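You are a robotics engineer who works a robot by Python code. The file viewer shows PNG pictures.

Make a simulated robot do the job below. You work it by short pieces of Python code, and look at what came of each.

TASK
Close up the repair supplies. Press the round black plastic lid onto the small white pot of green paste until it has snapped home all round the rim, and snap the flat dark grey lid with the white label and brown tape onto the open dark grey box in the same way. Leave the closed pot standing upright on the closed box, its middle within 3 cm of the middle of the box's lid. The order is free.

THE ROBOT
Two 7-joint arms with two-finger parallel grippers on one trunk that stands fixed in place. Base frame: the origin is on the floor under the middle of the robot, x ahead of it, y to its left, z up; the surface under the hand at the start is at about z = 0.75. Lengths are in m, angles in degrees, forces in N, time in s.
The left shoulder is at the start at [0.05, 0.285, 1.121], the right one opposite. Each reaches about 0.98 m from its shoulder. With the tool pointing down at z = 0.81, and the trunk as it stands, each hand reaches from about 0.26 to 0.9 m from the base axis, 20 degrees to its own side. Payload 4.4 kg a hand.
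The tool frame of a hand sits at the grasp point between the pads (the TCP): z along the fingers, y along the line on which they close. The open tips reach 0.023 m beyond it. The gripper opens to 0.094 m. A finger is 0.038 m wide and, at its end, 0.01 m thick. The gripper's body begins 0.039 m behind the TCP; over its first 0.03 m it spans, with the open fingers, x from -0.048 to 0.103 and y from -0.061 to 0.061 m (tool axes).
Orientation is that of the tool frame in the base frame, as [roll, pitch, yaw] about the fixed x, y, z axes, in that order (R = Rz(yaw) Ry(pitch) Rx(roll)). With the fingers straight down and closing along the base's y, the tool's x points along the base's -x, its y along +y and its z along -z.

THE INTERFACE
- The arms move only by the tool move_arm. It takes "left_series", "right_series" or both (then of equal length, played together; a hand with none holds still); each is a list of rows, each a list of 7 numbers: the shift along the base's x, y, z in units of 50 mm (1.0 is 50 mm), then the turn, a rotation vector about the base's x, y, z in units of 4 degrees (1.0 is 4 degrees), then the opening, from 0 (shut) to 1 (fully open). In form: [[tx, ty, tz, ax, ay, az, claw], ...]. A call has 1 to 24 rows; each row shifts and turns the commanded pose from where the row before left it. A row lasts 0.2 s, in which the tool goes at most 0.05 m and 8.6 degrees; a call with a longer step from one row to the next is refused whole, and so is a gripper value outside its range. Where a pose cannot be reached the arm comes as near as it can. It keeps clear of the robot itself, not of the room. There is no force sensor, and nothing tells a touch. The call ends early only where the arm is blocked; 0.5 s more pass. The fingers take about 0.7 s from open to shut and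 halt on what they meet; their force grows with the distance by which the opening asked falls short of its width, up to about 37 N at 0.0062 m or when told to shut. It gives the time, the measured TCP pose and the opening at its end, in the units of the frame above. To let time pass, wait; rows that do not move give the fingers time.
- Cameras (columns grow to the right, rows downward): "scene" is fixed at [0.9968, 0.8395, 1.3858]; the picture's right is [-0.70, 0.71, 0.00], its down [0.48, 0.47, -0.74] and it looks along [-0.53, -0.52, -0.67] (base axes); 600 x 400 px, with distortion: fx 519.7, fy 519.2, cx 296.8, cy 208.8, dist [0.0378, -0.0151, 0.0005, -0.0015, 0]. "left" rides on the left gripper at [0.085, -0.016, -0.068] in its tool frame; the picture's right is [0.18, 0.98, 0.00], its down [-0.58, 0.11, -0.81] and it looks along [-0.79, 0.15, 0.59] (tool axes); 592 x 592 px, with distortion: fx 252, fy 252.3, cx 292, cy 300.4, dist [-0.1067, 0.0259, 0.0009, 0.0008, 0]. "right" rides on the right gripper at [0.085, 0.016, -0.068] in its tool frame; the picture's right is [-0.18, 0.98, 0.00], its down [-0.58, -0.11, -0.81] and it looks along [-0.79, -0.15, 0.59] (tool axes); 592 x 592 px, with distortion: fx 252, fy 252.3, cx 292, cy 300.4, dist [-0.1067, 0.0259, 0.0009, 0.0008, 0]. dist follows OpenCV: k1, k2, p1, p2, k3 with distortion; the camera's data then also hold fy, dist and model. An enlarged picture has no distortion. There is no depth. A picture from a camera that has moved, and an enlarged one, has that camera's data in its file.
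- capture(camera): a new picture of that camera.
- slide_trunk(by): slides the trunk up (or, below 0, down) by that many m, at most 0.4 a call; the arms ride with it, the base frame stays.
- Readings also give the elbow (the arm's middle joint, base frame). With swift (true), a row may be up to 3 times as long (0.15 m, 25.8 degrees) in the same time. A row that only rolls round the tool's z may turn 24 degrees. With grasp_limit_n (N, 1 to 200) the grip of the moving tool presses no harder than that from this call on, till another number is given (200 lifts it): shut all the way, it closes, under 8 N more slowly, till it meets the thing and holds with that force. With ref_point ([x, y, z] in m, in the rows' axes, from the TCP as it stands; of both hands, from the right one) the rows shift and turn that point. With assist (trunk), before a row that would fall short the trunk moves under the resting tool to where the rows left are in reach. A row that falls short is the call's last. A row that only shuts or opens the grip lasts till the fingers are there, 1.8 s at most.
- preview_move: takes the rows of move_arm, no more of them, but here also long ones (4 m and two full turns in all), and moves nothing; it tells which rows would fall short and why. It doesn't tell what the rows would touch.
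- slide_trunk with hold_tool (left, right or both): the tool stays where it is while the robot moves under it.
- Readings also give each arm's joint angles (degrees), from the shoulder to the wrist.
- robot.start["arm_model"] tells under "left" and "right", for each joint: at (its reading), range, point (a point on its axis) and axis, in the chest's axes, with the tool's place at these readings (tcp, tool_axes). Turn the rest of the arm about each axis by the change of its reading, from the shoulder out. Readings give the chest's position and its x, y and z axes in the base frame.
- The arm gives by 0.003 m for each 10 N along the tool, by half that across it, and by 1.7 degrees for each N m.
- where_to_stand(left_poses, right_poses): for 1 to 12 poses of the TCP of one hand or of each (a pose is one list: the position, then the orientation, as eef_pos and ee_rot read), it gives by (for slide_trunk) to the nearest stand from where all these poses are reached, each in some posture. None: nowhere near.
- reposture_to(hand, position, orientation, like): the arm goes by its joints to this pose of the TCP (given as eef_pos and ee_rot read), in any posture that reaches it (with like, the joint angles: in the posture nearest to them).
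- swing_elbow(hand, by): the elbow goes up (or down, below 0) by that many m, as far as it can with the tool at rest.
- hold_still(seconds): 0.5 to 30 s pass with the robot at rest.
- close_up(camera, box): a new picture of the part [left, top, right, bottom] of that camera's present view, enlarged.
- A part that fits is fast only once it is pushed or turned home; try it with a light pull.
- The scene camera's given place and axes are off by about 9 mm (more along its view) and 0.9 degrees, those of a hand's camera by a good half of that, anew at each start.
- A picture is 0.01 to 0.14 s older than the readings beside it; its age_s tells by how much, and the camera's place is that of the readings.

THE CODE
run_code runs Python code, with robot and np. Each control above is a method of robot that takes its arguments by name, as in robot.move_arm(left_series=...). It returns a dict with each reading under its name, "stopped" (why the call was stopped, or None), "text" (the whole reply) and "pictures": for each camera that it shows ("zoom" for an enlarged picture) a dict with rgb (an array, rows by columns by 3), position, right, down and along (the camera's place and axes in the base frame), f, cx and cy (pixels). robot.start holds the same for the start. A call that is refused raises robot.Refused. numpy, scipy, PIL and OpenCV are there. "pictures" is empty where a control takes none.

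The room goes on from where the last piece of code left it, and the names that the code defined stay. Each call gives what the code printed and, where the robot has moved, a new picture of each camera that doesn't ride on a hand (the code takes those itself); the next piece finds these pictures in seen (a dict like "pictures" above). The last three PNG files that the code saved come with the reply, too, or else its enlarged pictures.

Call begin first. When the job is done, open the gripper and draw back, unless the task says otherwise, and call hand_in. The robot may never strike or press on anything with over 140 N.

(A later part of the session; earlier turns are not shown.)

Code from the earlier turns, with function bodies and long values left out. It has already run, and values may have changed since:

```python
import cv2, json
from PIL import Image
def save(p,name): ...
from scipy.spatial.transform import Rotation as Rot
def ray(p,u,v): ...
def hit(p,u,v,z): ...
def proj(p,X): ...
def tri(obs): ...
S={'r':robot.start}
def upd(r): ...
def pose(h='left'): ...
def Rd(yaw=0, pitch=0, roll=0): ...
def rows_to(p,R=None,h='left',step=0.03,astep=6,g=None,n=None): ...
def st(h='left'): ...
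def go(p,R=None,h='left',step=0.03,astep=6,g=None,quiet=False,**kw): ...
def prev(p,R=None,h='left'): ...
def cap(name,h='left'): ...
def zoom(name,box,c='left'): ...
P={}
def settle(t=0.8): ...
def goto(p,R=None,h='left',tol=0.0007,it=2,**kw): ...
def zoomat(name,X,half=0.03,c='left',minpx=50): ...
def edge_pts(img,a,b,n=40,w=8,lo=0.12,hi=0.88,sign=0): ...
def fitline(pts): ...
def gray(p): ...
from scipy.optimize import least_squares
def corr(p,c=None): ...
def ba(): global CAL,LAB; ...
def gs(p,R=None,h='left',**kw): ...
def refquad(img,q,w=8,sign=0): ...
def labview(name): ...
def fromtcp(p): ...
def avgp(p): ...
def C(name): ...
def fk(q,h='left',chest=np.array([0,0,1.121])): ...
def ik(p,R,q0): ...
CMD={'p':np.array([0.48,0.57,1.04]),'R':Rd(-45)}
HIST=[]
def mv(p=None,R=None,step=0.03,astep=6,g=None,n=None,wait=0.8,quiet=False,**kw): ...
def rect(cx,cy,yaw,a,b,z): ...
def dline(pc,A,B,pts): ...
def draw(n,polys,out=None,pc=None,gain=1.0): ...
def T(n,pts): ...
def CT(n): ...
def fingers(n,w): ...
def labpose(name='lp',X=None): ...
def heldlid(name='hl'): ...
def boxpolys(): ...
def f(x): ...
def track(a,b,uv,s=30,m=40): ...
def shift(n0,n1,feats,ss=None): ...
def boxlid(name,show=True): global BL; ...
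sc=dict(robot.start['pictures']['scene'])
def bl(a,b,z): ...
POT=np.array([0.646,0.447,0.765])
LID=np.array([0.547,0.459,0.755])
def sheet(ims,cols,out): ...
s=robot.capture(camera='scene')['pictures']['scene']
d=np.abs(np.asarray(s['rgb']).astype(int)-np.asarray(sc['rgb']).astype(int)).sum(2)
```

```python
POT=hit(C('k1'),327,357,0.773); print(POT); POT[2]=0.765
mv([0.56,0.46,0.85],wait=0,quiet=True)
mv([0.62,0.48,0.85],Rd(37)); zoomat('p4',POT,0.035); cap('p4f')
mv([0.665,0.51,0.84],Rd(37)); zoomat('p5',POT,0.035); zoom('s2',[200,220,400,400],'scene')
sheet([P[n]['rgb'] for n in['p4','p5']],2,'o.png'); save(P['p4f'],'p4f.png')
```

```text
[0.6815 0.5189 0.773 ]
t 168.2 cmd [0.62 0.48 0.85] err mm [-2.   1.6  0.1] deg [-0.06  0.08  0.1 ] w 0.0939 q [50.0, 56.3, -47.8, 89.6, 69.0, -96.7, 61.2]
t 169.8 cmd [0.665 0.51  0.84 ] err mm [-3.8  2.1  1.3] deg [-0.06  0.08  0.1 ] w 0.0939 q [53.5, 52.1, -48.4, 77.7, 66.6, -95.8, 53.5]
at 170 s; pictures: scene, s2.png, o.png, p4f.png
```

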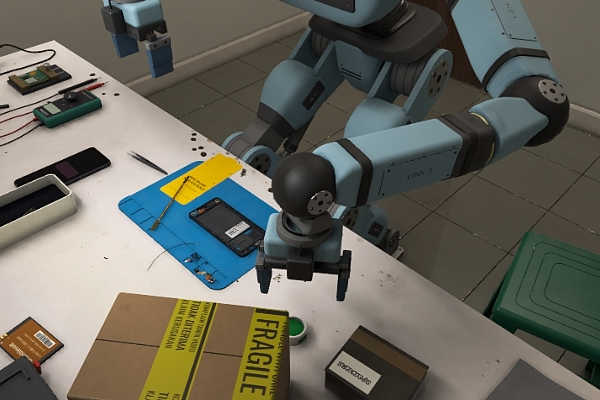

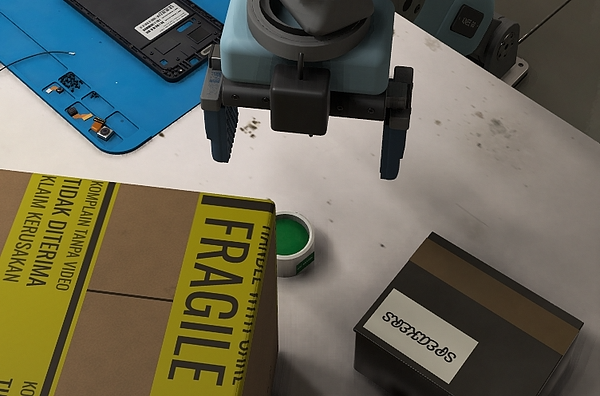

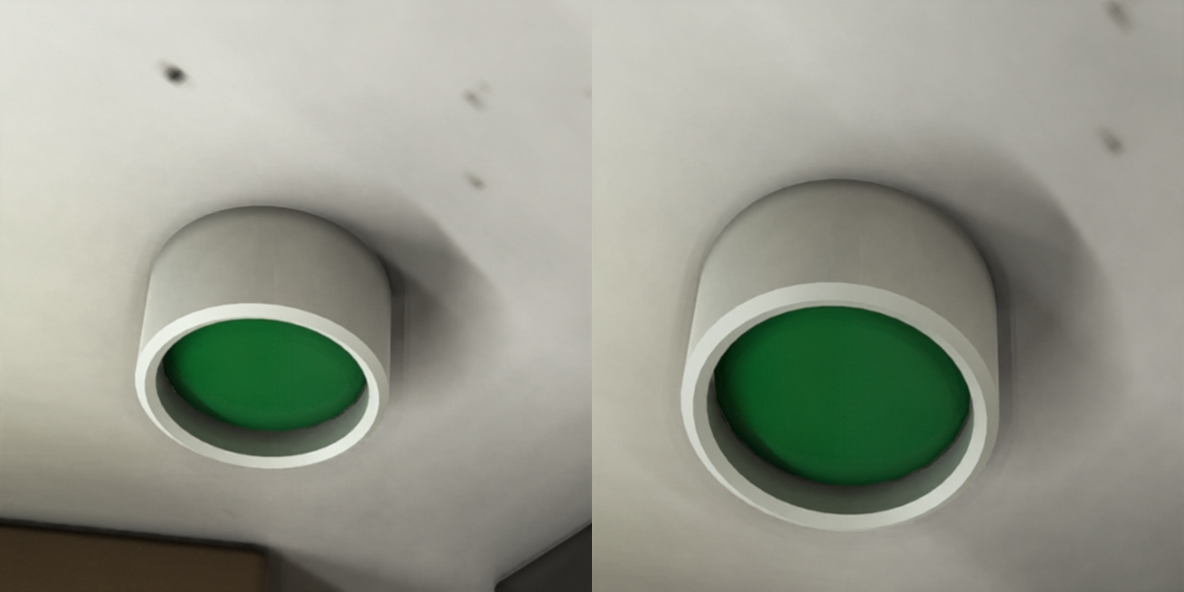

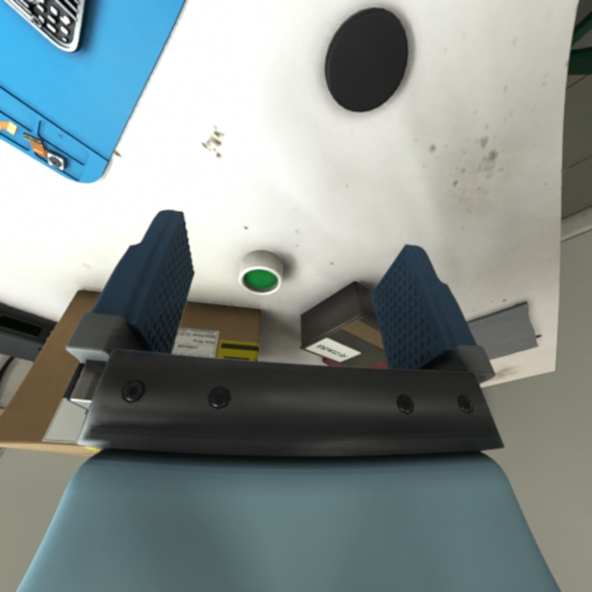

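```python
from scipy.ndimage import map_coordinates,gaussian_filter1d
def circ(x,y,z,r,n=72,a0=0,a1=360):
    a=np.radians(np.linspace(a0,a1,n,endpoint=(a1-a0<360))); return np.c_[x+r*np.cos(a),y+r*np.sin(a),np.full(n,z)]
def radial(img,c,angs,r0,r1,sign,first=None):
    out=[];s=np.arange(r0,r1,0.5)
    for a in np.radians(angs):
        pts=np.array(c)+s[:,None]*[np.cos(a),np.sin(a)]
        v=map_coordinates(img,[pts[:,1],pts[:,0]],order=1,mode='nearest'); g=gaussian_filter1d(v,2,order=1)*sign
        out.append(pts[np.argmax(g)])
    return np.array(out)
def cres(pc,pts,x,y,z,r):
    H=np.array([hit(pc,u,v,z) for u,v in pts]); return (np.hypot(H[:,0]-x,H[:,1]-y)-r)*1000
def red(p): return np.asarray(p['rgb'])[:,:,0].astype(float)
PI={'p4':radial(red(P['p4']),(262,388),np.arange(0,360,10),50,115,1),'p5':radial(red(P['p5']),(248,410),np.arange(0,360,10),90,145,1)}
PB={'p4':np.array([(160,250),(190,221),(225,209),(260,206),(300,210),(340,225)]),'p5':np.array([(120,245),(160,203),(200,185),(245,179),(290,184),(340,203)])}
def f(x):
    return np.concatenate([cres(C(n),PI[n],x[0],x[1],x[2],x[3]) for n in PI]+[cres(C(n),PB[n],x[0],x[1],0.7507,x[4]) for n in PB])
s=least_squares(f,[0.684,0.523,0.773,0.015,0.018],x_scale=0.001,loss='soft_l1',f_scale=0.3); PM=s.x; print('pot',PM,np.median(np.abs(s.fun)))
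LC={'l1':(295,305),'l3':(290,280),'l4':(312,320),'l5':(302,325)}
LT={n:radial(gray(P[n]),LC[n],np.arange(5,180,7),120,300 if n=='l3' else 200,1) for n in['l1','l4','l5']}
LBm={n:radial(gray(P[n]),LC[n],np.arange(205,260,5),165,200,1) for n in['l1','l5']}
def f(x):
    return np.concatenate([cres(C(n),LT[n],x[0],x[1],x[2],x[3]) for n in LT]+[cres(C(n),LBm[n],x[0],x[1],0.7507,x[3]) for n in LBm])
s=least_squares(f,[0.546,0.459,0.757,0.019],x_scale=0.001,loss='soft_l1',f_scale=0.3); LM=s.x; print('lid',LM,np.median(np.abs(s.fun)))
ims=[draw(n,[(circ(*PM[:4]),(255,0,0)),(circ(*PM[:3],PM[4]),(0,0,255)),(circ(*PM[:2],0.7507,PM[4]),(0,255,0))]) for n in['p4','p5']]
ims+=[draw(n,[(circ(*LM),(255,0,0)),(circ(*LM[:2],0.7507,LM[3]),(0,255,0))]) for n in['l1','l3','l4','l5']]
sheet(ims,3,'o.png')
print(np.array([h[1] for h in HIST[-9:]]).round(1))
```

```text
pot [0.6935 0.5232 0.7706 0.0158 0.0189] 0.10590903259556292
lid [0.549  0.4599 0.7574 0.0194] 0.26596854752797616
[[-0.8  0.4  1.6]
 [-2.4  1.1  1.7]
 [-3.  -1.1  1.1]
 [-2.4 -0.5  0.3]
 [-2.3  2.9  2.2]
 [-1.5  1.2  0.3]
 [-1.7  0.4  3. ]
 [-2.   1.6  0.1]
 [-3.8  2.1  1.3]]
at 170 s; pictures: o.png
```

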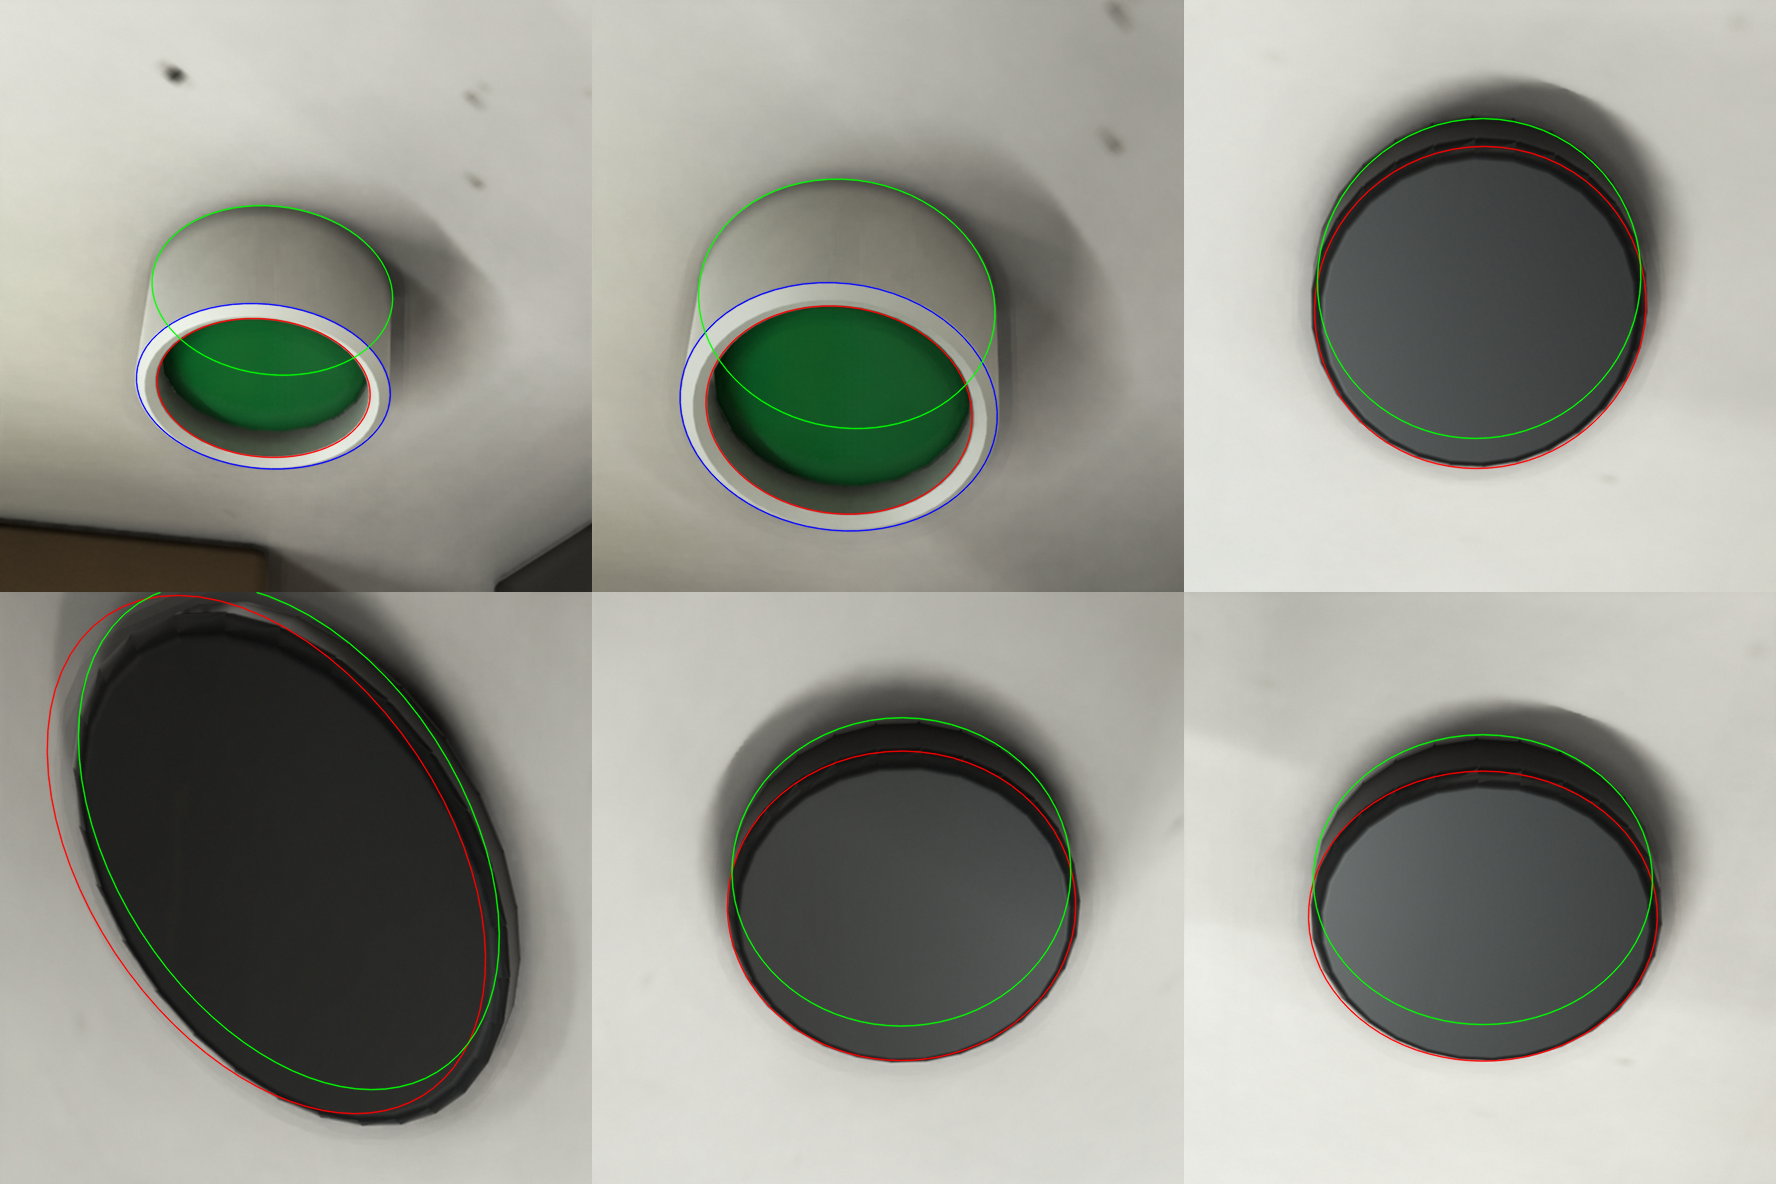

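```python
A=hit(C('p4'),5,522,0.7507);B=hit(C('p4'),262,547,0.7507); t=(B-A)/np.linalg.norm(B-A); nrm=np.array([-t[1],t[0],0]); print(A,B,np.degrees(np.arctan2(t[1],t[0])),'pot to parcel face',(np.r_[PM[:2],0.7507]-A)@nrm)
CMD['p']=CMD['p']+np.array([-0.0024,0.001,0.0011])
mv([0.549,0.46,0.84],Rd(37),g=0.65)
mv([0.549,0.46,0.79],step=0.015); zoomat('l6',[0.549,0.46,0.757],0.045)
draw('l6',[(circ(*LM),(255,0,0)),(circ(*LM[:2],0.7507,LM[3]),(0,255,0))]+fingers('l6',S['r']['left_grip_width']),'l6.png',pc=CT('l6'));
```

```text
[0.7768 0.5295 0.7507] [0.7472 0.5686 0.7507] 127.12382014614865 pot to parcel face 0.07021549906527184
t 172.1 cmd [0.549 0.46  0.84 ] err mm [ 1.5  0.6 -0.2] deg [ 0.1 -0.3  0.2] w 0.0615 q [43.2, 63.1, -46.9, 102.8, 71.0, -93.6, 68.6]
t 174.0 cmd [0.549 0.46  0.79 ] err mm [1.1 0.1 1.1] deg [-0.12 -0.34  0.1 ] w 0.0615 q [39.7, 61.7, -48.4, 100.5, 67.9, -88.9, 67.7]
at 174 s; pictures: scene, l6.png
```

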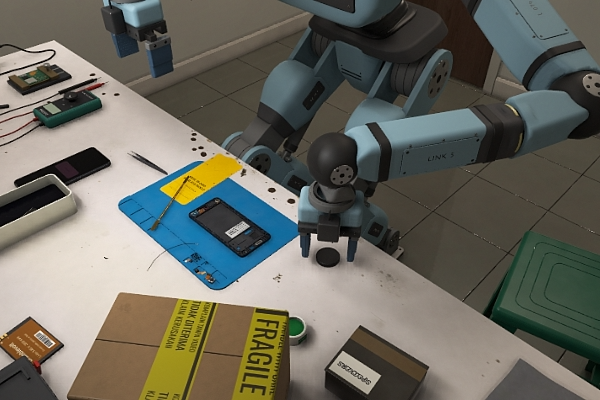

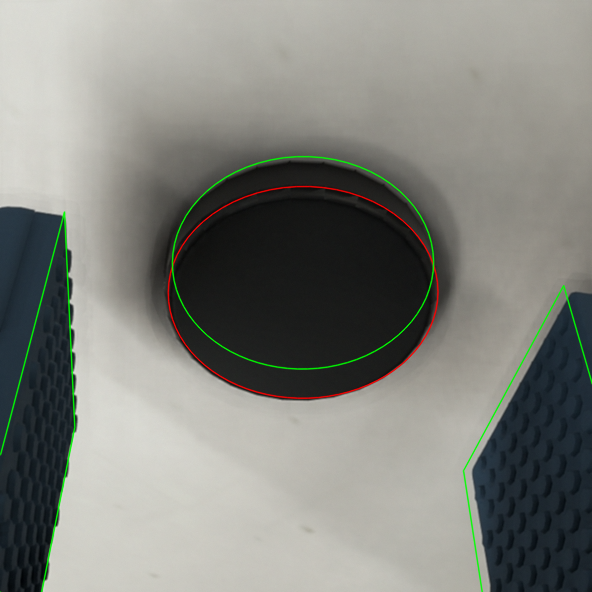

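```python
CMD['p']=CMD['p']+np.array([0.0008,0.0,0.0003])
mv([0.549,0.46,0.7748],step=0.004)
zoom('m0',[200,180,390,370])
mv(g=0.25,n=1,grasp_limit_n=20,wait=1.0)
zoom('m1',[200,180,390,370]); zoom('m1s',[290,215,370,280],'scene')
mv([0.549,0.46,0.785],step=0.004)
zoom('m2',[200,180,390,370]); zoom('m2s',[290,215,370,280],'scene')
sheet([P[n]['rgb'] for n in['m0','m1','m2']],3,'o.png'); sheet([P[n]['rgb'] for n in['m1s','m2s']],2,'o2.png')
```

```text
t 175.9 cmd [0.549  0.46   0.7748] err mm [ 1.9 -1.7 -0.1] deg [-0.04 -0.28  0.1 ] w 0.0615 q [38.7, 61.1, -48.8, 99.7, 67.0, -87.6, 67.5]
t 178.4 cmd [0.549  0.46   0.7748] err mm [ 2.  -1.6 -0.1] deg [-0.12 -0.34  0.2 ] w 0.0382 q [38.7, 61.2, -48.8, 99.7, 67.0, -87.6, 67.5]
t 180.2 cmd [0.549 0.46  0.785] err mm [ 0.6 -1.6  0.5] deg [ 0.04 -0.22  0.2 ] w 0.0382 q [39.2, 61.5, -48.4, 100.4, 67.6, -88.6, 67.8]
at 180 s; pictures: scene, m2s.png, o.png, o2.png
```

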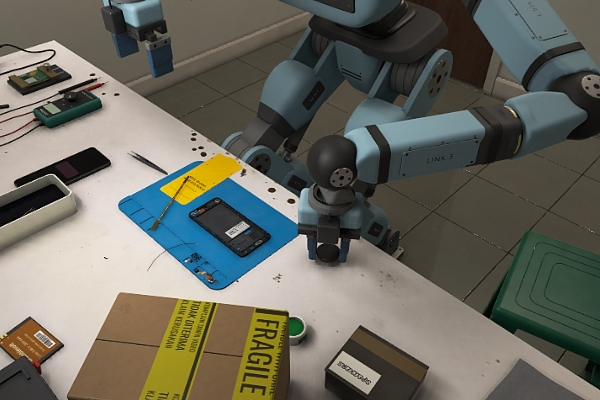

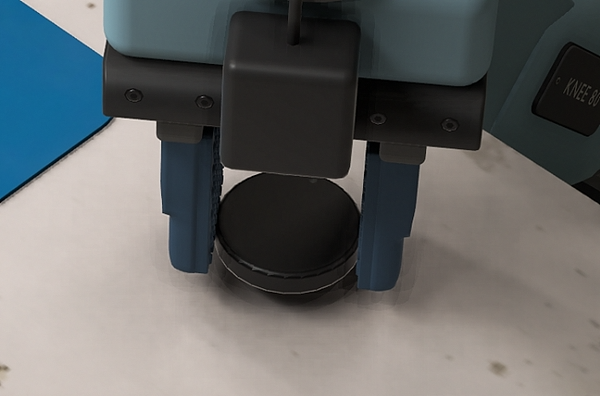

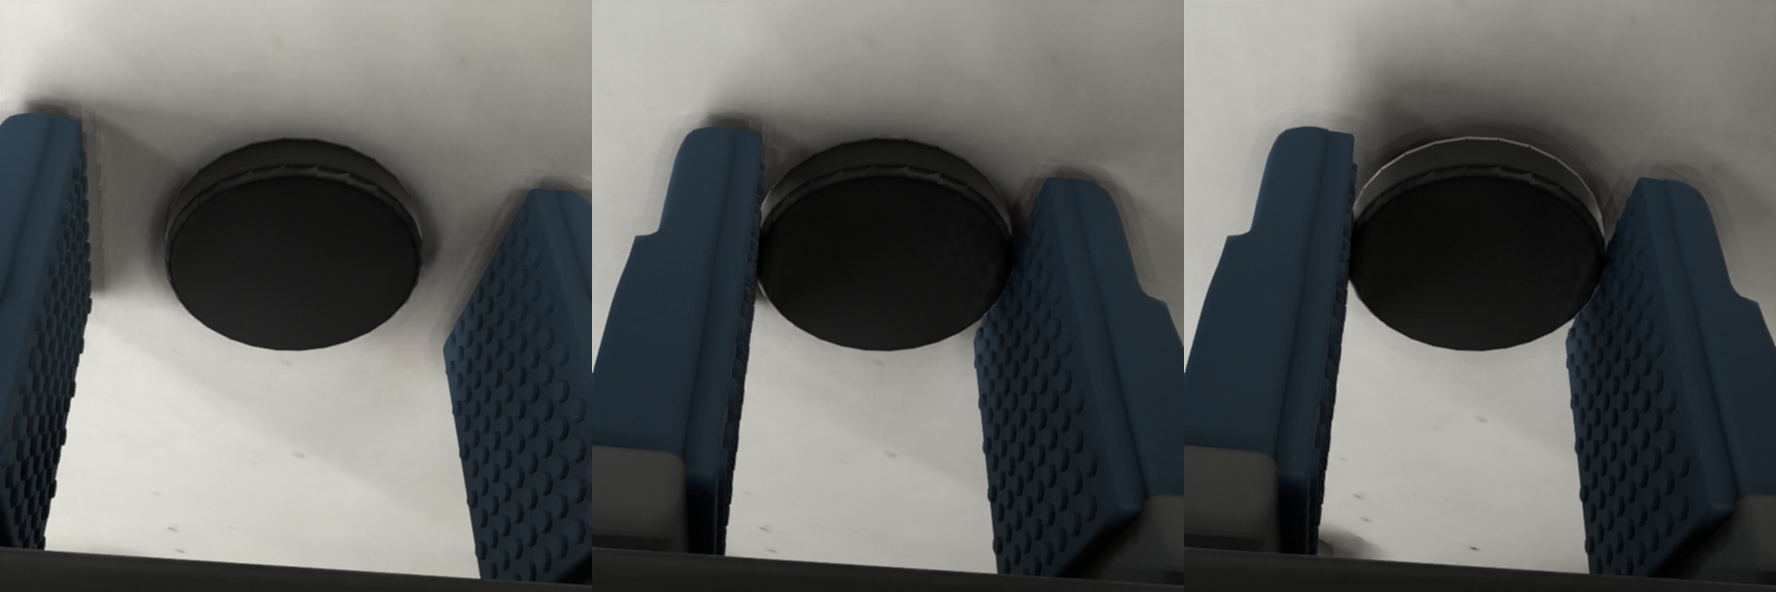

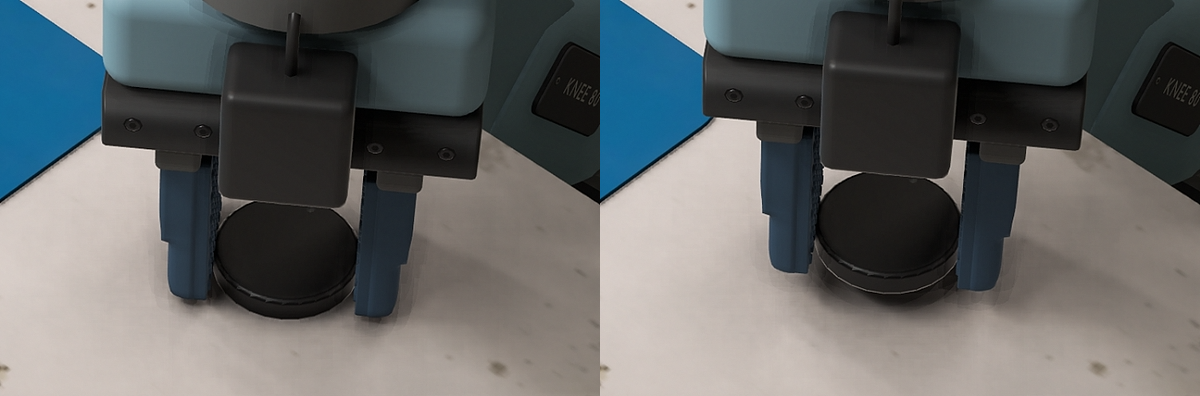

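```python
def toolcam(n):
    # camera of picture n in a frame fixed to the tool (tool down, TCP at origin, axes like the base at yaw 0)
    p=dict(P[n]); p['tcp']=(np.zeros(3),Rd(0)); return corr(fromtcp(p))
pc=toolcam('m2')
top=radial(gray(P['m2']),(293,260),np.arange(30,160,6),70,135,1)
bot=radial(gray(P['m2']),(293,260),np.arange(215,330,6),105,140,-1)
def f(x): return np.r_[cres(pc,top,x[0],x[1],x[2]+0.0067,0.0193),cres(pc,bot,x[0],x[1],x[2],0.0193)]
s=least_squares(f,[0,0,-0.024],x_scale=0.001,loss='soft_l1',f_scale=0.2); HL=s.x; print('lid in hand',HL,np.median(np.abs(s.fun)))
im1=draw('m2',[(circ(*HL,0.0193),(0,255,0)),(circ(*HL[:2],HL[2]+.0067,0.0193),(255,0,0))],pc=pc,gain=1.4)
mv([0.549,0.46,0.83],step=0.012,wait=0,quiet=True)
mv([0.66,0.498,0.83],step=0.015); cap('n1f'); zoomat('n1',[0.6935,0.5232,0.775],0.045)
im2=draw('n1',[(circ(*PM[:4]),(255,0,0)),(circ(*PM[:3],PM[4]),(0,0,255)),(circ(*PM[:2],0.7507,PM[4]),(0,255,0))])
sheet([im1,im2],2,'o.png')
```

```text
lid in hand [-0.0007  0.0006 -0.0249] 0.0745028403625024
t 184.1 cmd [0.66  0.498 0.83 ] err mm [ 0.7 -1.1 -0.5] deg [-0.04 -0.28 -0.  ] w 0.0382 q [52.6, 51.6, -48.9, 79.1, 66.1, -94.8, 55.4]
at 184 s; pictures: scene, n1f.png, n1.png, o.png
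```

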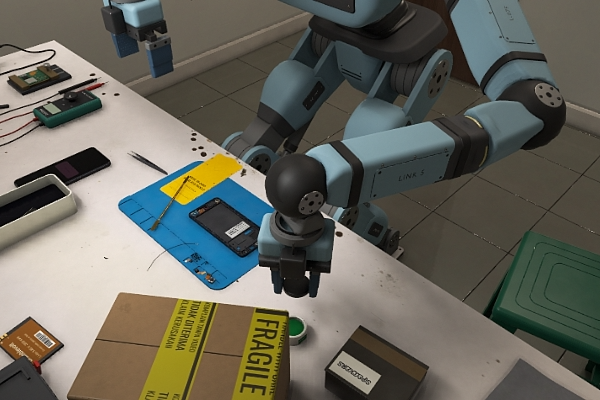

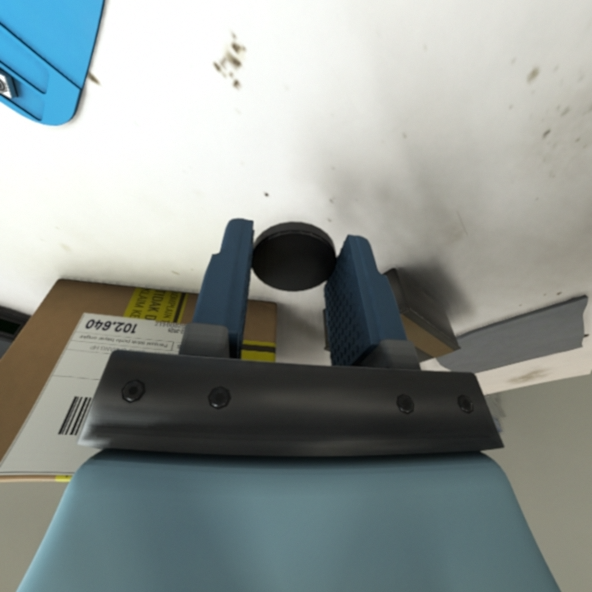

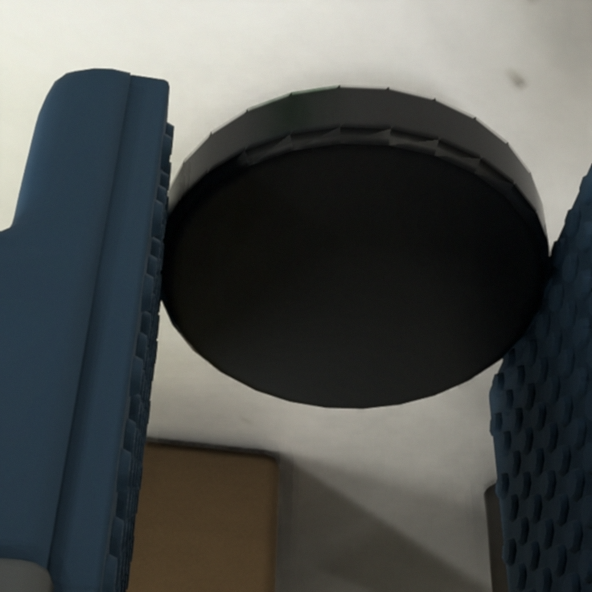

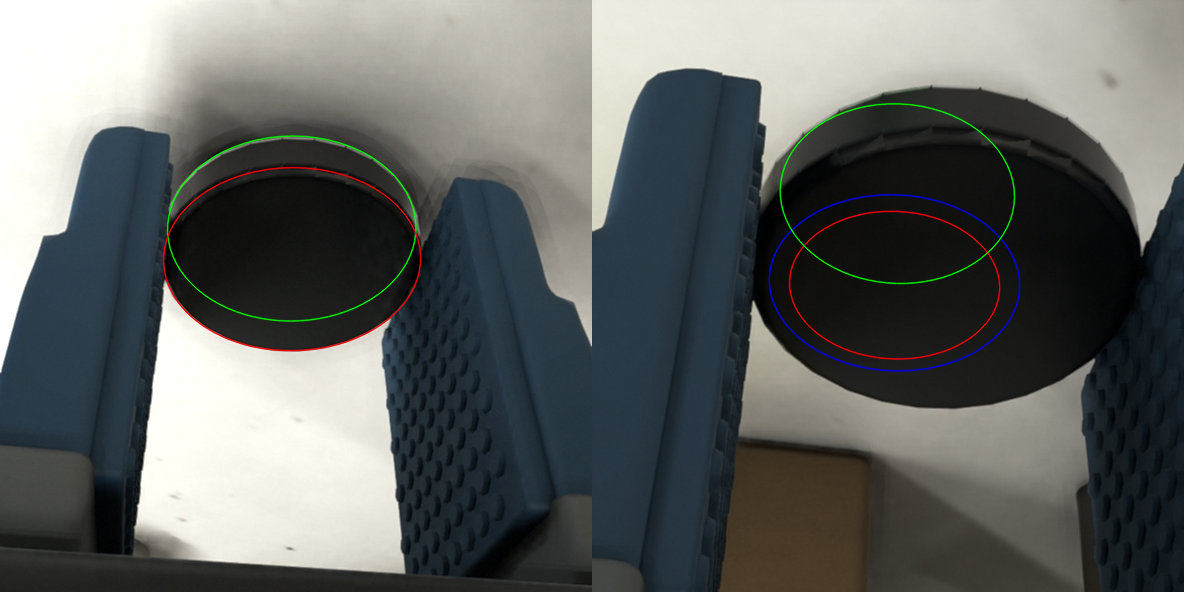

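```python
off=Rot.from_euler('z',37,degrees=True).apply([HL[0],HL[1],0])
TG=np.r_[PM[:2],0]-off; print(TG)
mv([TG[0],TG[1],0.845],step=0.01); zoom('n2',[200,130,390,320]); zoom('n2s',[230,220,380,380],'scene')
def potp(): return [(circ(*PM[:4]),(255,0,0)),(circ(*PM[:3],PM[4]),(0,0,255)),(circ(*PM[:2],0.7507,PM[4]),(0,255,0))]
sheet([P['n2']['rgb'],draw('n2',potp())],2,'o.png')
```

```text
[0.6943 0.5231 0.    ]
t 186.4 cmd [0.6943 0.5231 0.845 ] err mm [-0.2 -1.4  0.2] deg [-0.04 -0.28  0.2 ] w 0.0382 q [57.1, 48.5, -49.1, 70.0, 64.9, -95.7, 49.6]
at 186 s; pictures: scene, n2.png, n2s.png, o.png
```

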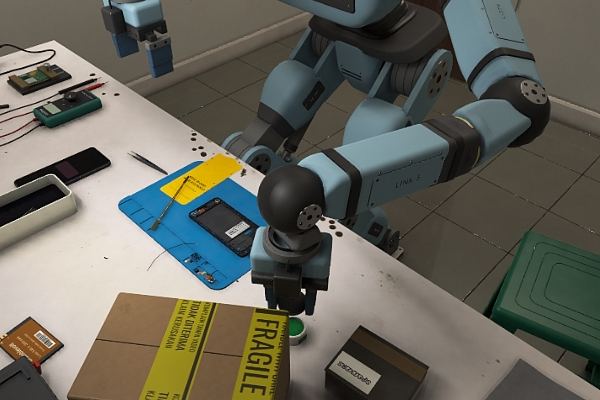

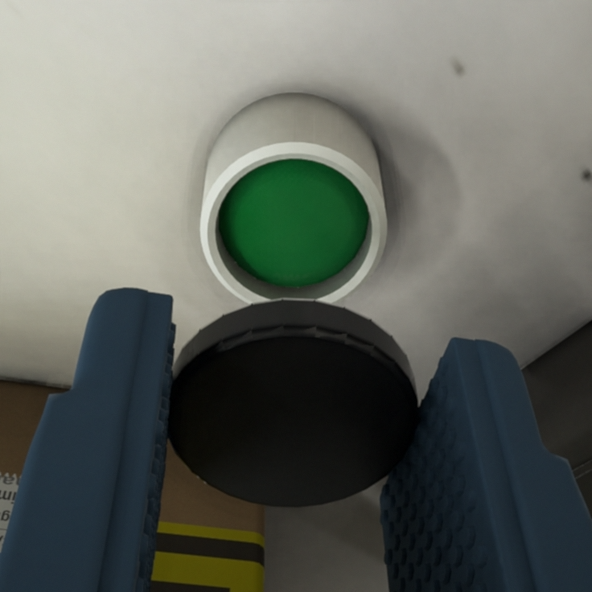

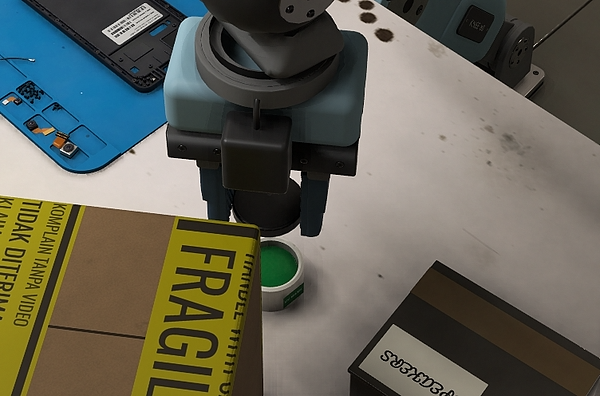

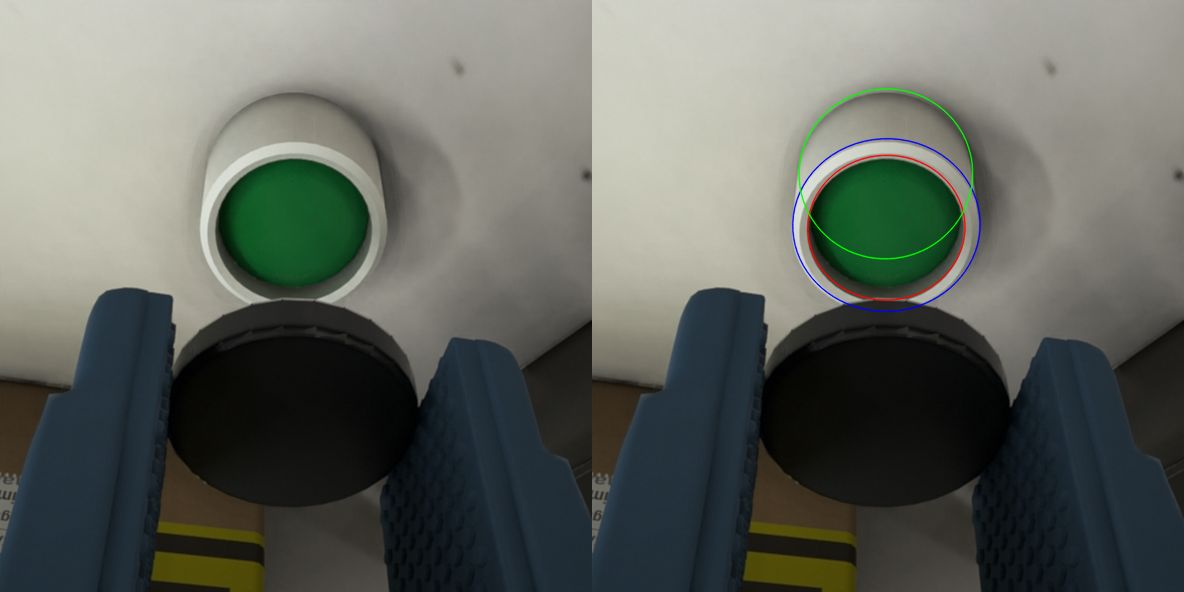

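```python
def arcfit(n,pc,X,sign,w=6,img=None):
    img=gray(P[n]) if img is None else img
    uv=proj(pc,X); t=np.gradient(uv,axis=0); t/=np.linalg.norm(t,axis=1)[:,None]; nn=np.c_[t[:,1],-t[:,0]]
    out=[];s=np.arange(-w,w+.01,0.25)
    for c,d in zip(uv,nn):
        pts=c+s[:,None]*d; v=map_coordinates(img,[pts[:,1],pts[:,0]],order=1,mode='nearest'); g=gaussian_filter1d(v,3,order=1)*sign
        out.append(pts[np.argmax(g)])
    return np.array(out)
def potrel(n,z,arc=75):
    pc=toolcam(n); dz=0.7706-z
    x0=np.array([HL[0],HL[1],dz])
    for it in range(2):
        inner=arcfit(n,pc,circ(x0[0],x0[1],x0[2],PM[3],25,190-arc,190+arc),1,w=8 if it==0 else 4,img=red(P[n]))
        s=least_squares(lambda x:np.r_[cres(pc,inner,x[0],x[1],x[2],PM[3]),(x[2]-dz)*3000],x0,x_scale=0.001,loss='soft_l1',f_scale=0.2); x0=s.x
    print('pot - lid (mm, tool-aligned)',((x0-HL)*1000).round(2),'res',np.median(np.abs(s.fun)).round(2))
    im=draw(n,[(circ(*x0,PM[3]),(255,0,0)),(circ(*x0,PM[4]),(0,0,255)),(circ(x0[0],x0[1],x0[2]-0.0199,PM[4]),(0,255,0))],pc=pc)
    for u,v in inner: cv2.circle(im,(int(u),int(v)),1,(255,255,0),-1)
    return x0,im
_,i1=potrel('n2',0.845)
mv([TG[0],TG[1],0.825],step=0.007); zoom('n3',[220,150,370,300]); _,i2=potrel('n3',0.825)
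mv([TG[0],TG[1],0.812],step=0.005); zoom('n4',[220,150,370,300]); _,i3=potrel('n4',0.812,55)
zoom('n4s',[250,280,350,370],'scene')
sheet([i1,i2,i3],3,'o.png')
```

```text
pot - lid (mm, tool-aligned) [ -0.93  -0.33 -49.46] res 0.28
t 188.2 cmd [0.6943 0.5231 0.825 ] err mm [-0.7 -1.6  1.1] deg [-0.04 -0.28  0.2 ] w 0.0382 q [56.0, 48.1, -50.2, 68.8, 64.8, -93.3, 49.2]
pot - lid (mm, tool-aligned) [ -0.65  -0.39 -29.48] res 0.15
t 189.8 cmd [0.6943 0.5231 0.812 ] err mm [-1.1 -1.9  1. ] deg [-0.1 -0.2  0.1] w 0.0382 q [55.3, 47.7, -50.3, 68.2, 64.4, -92.3, 49.0]
pot - lid (mm, tool-aligned) [ -0.11   0.13 -16.48] res 0.23
at 190 s; pictures: scene, n4.png, n4s.png, o.png
```

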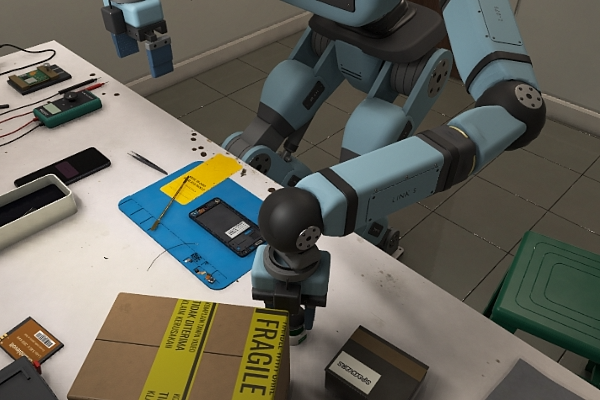

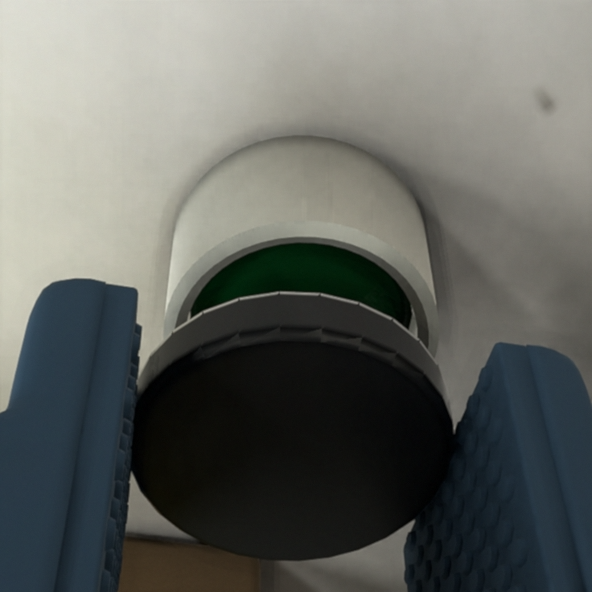

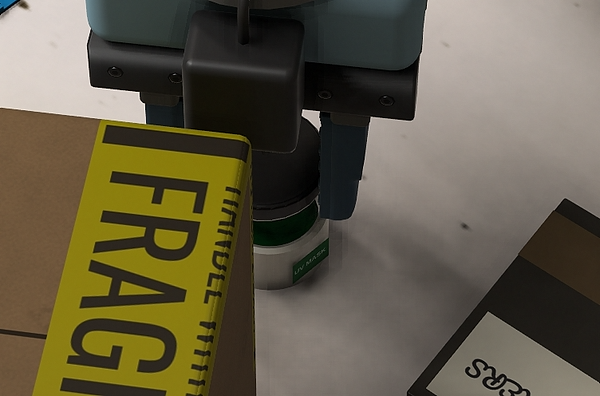

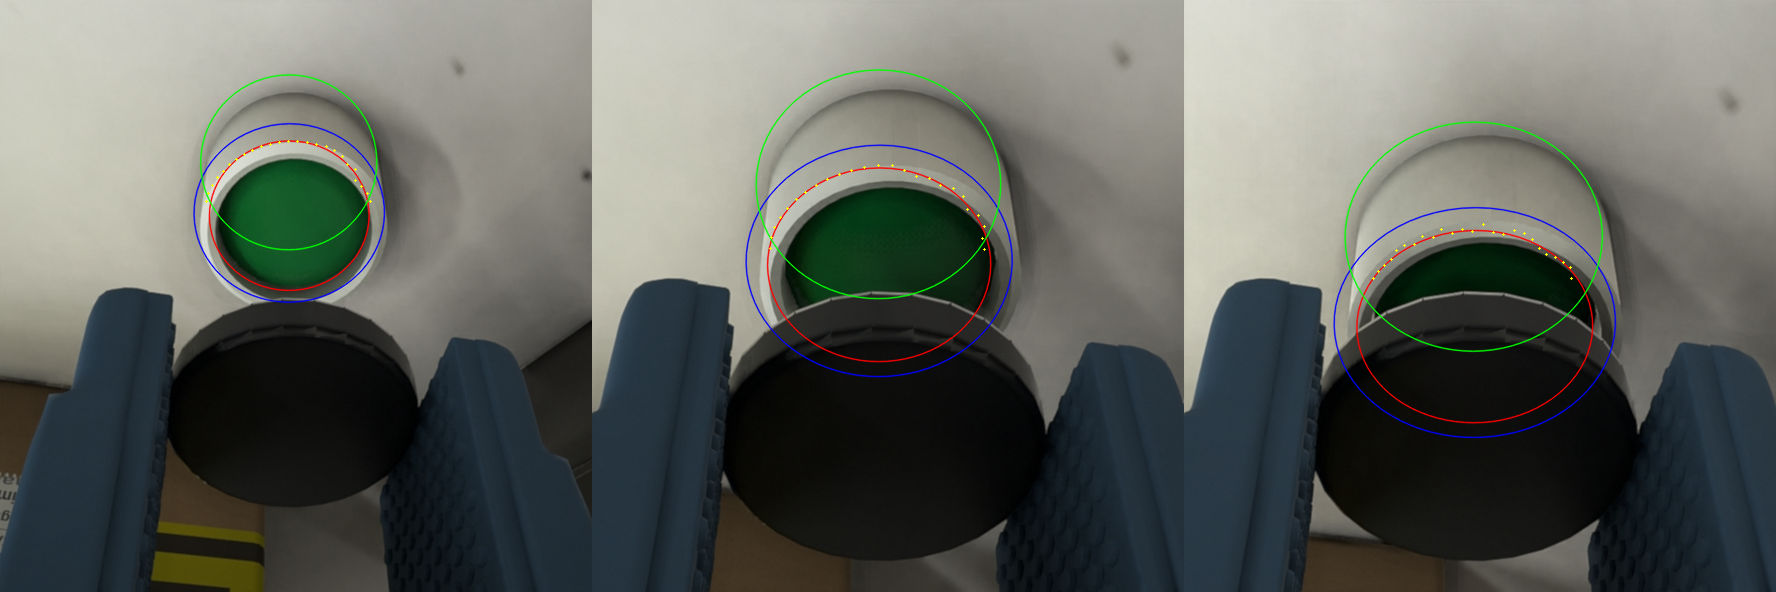

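```python
def potrel(n,z,arc=75,w=25,sz=1.0):
    pc=toolcam(n); dz=0.7706-z
    x0=np.array([HL[0]+0.002,HL[1]+0.001,dz])
    for it in range(3):
        inner=arcfit(n,pc,circ(x0[0],x0[1],x0[2],PM[3],25,190-arc,190+arc),1,w=w if it==0 else 6,img=red(P[n]))
        s=least_squares(lambda x:np.r_[cres(pc,inner,x[0],x[1],x[2],PM[3]),(x[2]-dz)*1000*sz],x0,x_scale=0.001,loss='soft_l1',f_scale=0.2); x0=s.x
    print('pot - lid (mm, tool-aligned)',((x0-HL)*1000).round(2),'dz dev',round((x0[2]-dz)*1000,2),'res',np.median(np.abs(s.fun)).round(2))
    im=draw(n,[(circ(*x0,PM[3]),(255,0,0)),(circ(*x0,PM[4]),(0,0,255)),(circ(x0[0],x0[1],x0[2]-0.0199,PM[4]),(0,255,0))],pc=pc)
    for u,v in inner: cv2.circle(im,(int(u),int(v)),1,(255,255,0),-1)
    return x0,im
_,i1=potrel('n2',0.845,130); _,i2=potrel('n3',0.825,80); _,i3=potrel('n4',0.812,55)
_,i1=potrel('n2',0.845,130,sz=0.01); _,i2=potrel('n3',0.825,80,sz=0.01); _,i3=potrel('n4',0.812,55,sz=0.01)
sheet([i1,i2,i3],3,'o.png')
```

```text
pot - lid (mm, tool-aligned) [ -9.78  -1.57 -30.65] dz dev 18.83 res 0.18
pot - lid (mm, tool-aligned) [  0.21  -1.56 -29.55] dz dev -0.08 res 0.34
pot - lid (mm, tool-aligned) [  3.73   2.21 -16.48] dz dev -0.01 res 0.36
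pot - lid (mm, tool-aligned) [-10.58  -1.66 -29.08] dz dev 20.39 res 0.16
pot - lid (mm, tool-aligned) [  1.48  -1.18 -32.75] dz dev -3.28 res 0.34
pot - lid (mm, tool-aligned) [-65.55 -12.59  87.27] dz dev 103.74 res 0.0
at 190 s; pictures: o.png
```

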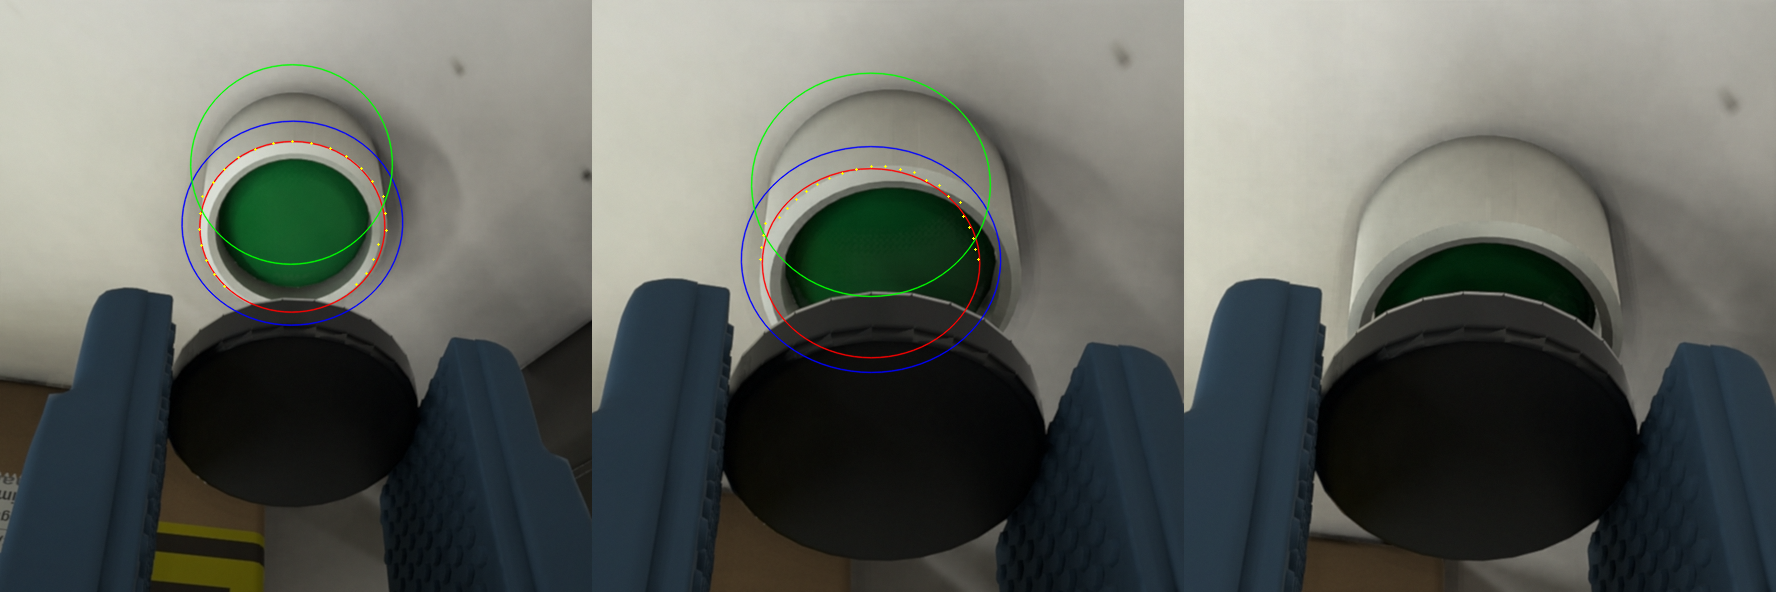

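```python
def potrel(n,z,arc=75,w=25,sz=1.0):
    pc=toolcam(n); dz=0.7706-z
    x0=np.array([HL[0]+0.002,HL[1]+0.001,dz])
    for it in range(3):
        inner=arcfit(n,pc,circ(x0[0],x0[1],x0[2],PM[3],25,190-arc,190+arc),-1,w=w if it==0 else 6,img=red(P[n]))
        s=least_squares(lambda x:np.r_[cres(pc,inner,x[0],x[1],x[2],PM[3]),(x[2]-dz)*1000*sz],x0,x_scale=0.001,loss='soft_l1',f_scale=0.2); x0=s.x
    print('pot - lid (mm, tool-aligned)',((x0-HL)*1000).round(2),'dz dev',round((x0[2]-dz)*1000,2),'res',np.median(np.abs(s.fun)).round(2))
    im=draw(n,[(circ(*x0,PM[3]),(255,0,0)),(circ(*x0,PM[4]),(0,0,255)),(circ(x0[0],x0[1],x0[2]-0.0199,PM[4]),(0,255,0))],pc=pc)
    for u,v in inner: cv2.circle(im,(int(u),int(v)),1,(255,255,0),-1)
    return x0,im
_,i1=potrel('n2',0.845,130); _,i2=potrel('n3',0.825,80); _,i3=potrel('n4',0.812,55)
sheet([i1,i2,i3],3,'o.png')
```

```text
pot - lid (mm, tool-aligned) [  2.17   1.13 -49.59] dz dev -0.12 res 0.05
pot - lid (mm, tool-aligned) [  1.8    1.69 -29.54] dz dev -0.06 res 0.03
pot - lid (mm, tool-aligned) [  1.34   1.83 -16.49] dz dev -0.01 res 0.02
at 190 s; pictures: o.png
```

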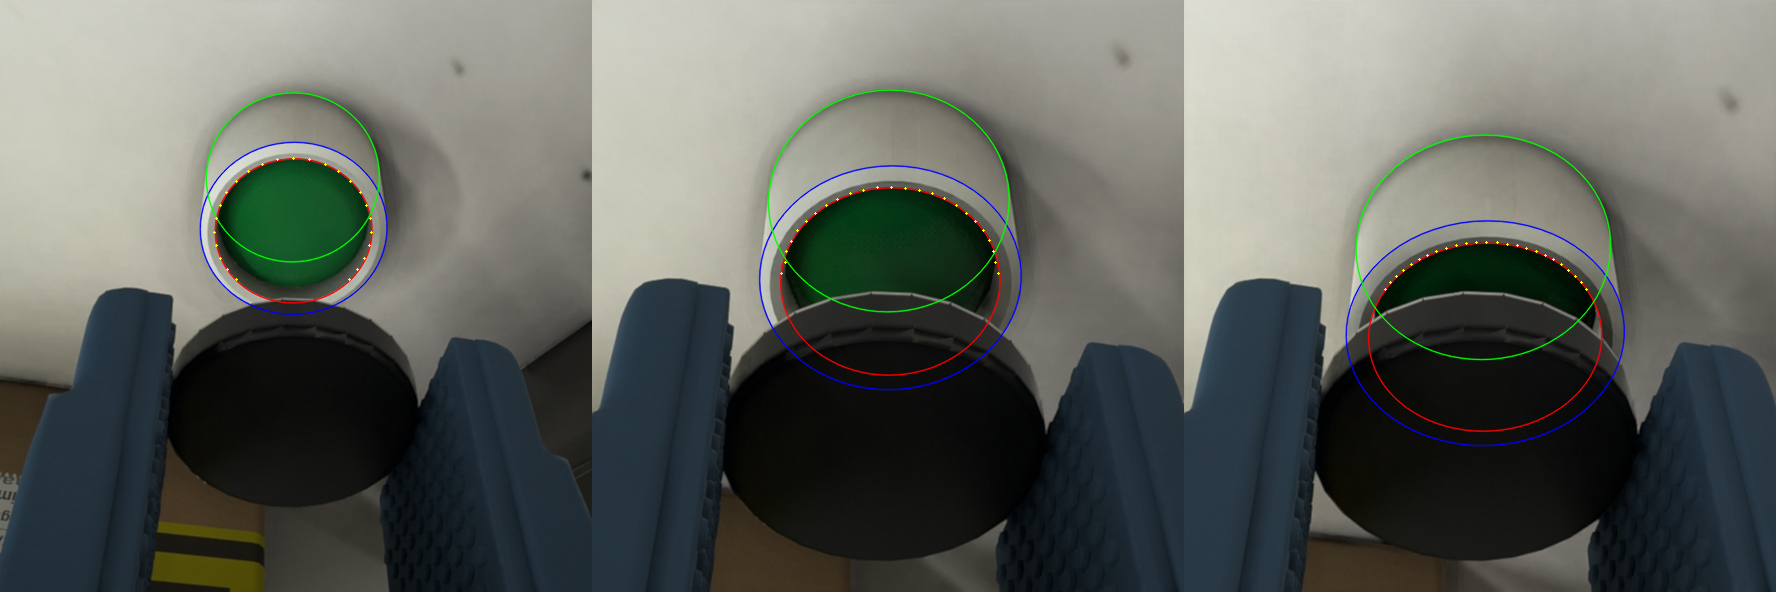

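```python
def tl(x,y): return Rot.from_euler('z',37,degrees=True).apply([x,y,0])
TG=TG+tl(0.0016,0.0018)
mv([TG[0],TG[1],0.812]); zoom('n5',[220,150,370,300]); _,i1=potrel('n5',0.8125,55)
mv([TG[0],TG[1],0.803],step=0.003); zoom('n6',[235,175,350,290]); _,i2=potrel('n6',0.8035,40,w=20)
zoom('n6s',[250,280,350,370],'scene')
sheet([i1,i2],2,'o.png')
```

```text
t 191.1 cmd [0.6945 0.5255 0.812 ] err mm [ 0.5 -1.2  0.3] deg [-0.04 -0.28  0.2 ] w 0.0382 q [55.2, 47.8, -50.2, 67.9, 64.4, -92.1, 48.6]
pot - lid (mm, tool-aligned) [ -0.09  -1.11 -16.96] dz dev 0.02 res 0.09
t 192.8 cmd [0.6945 0.5255 0.803 ] err mm [ 1.2 -2.3 -0.3] deg [-0.04 -0.28  0.2 ] w 0.0382 q [54.8, 47.5, -50.3, 67.2, 64.2, -91.4, 48.3]
pot - lid (mm, tool-aligned) [ 2.49  0.74 -7.92] dz dev 0.05 res 0.19
at 193 s; pictures: scene, n6.png, n6s.png, o.png
```

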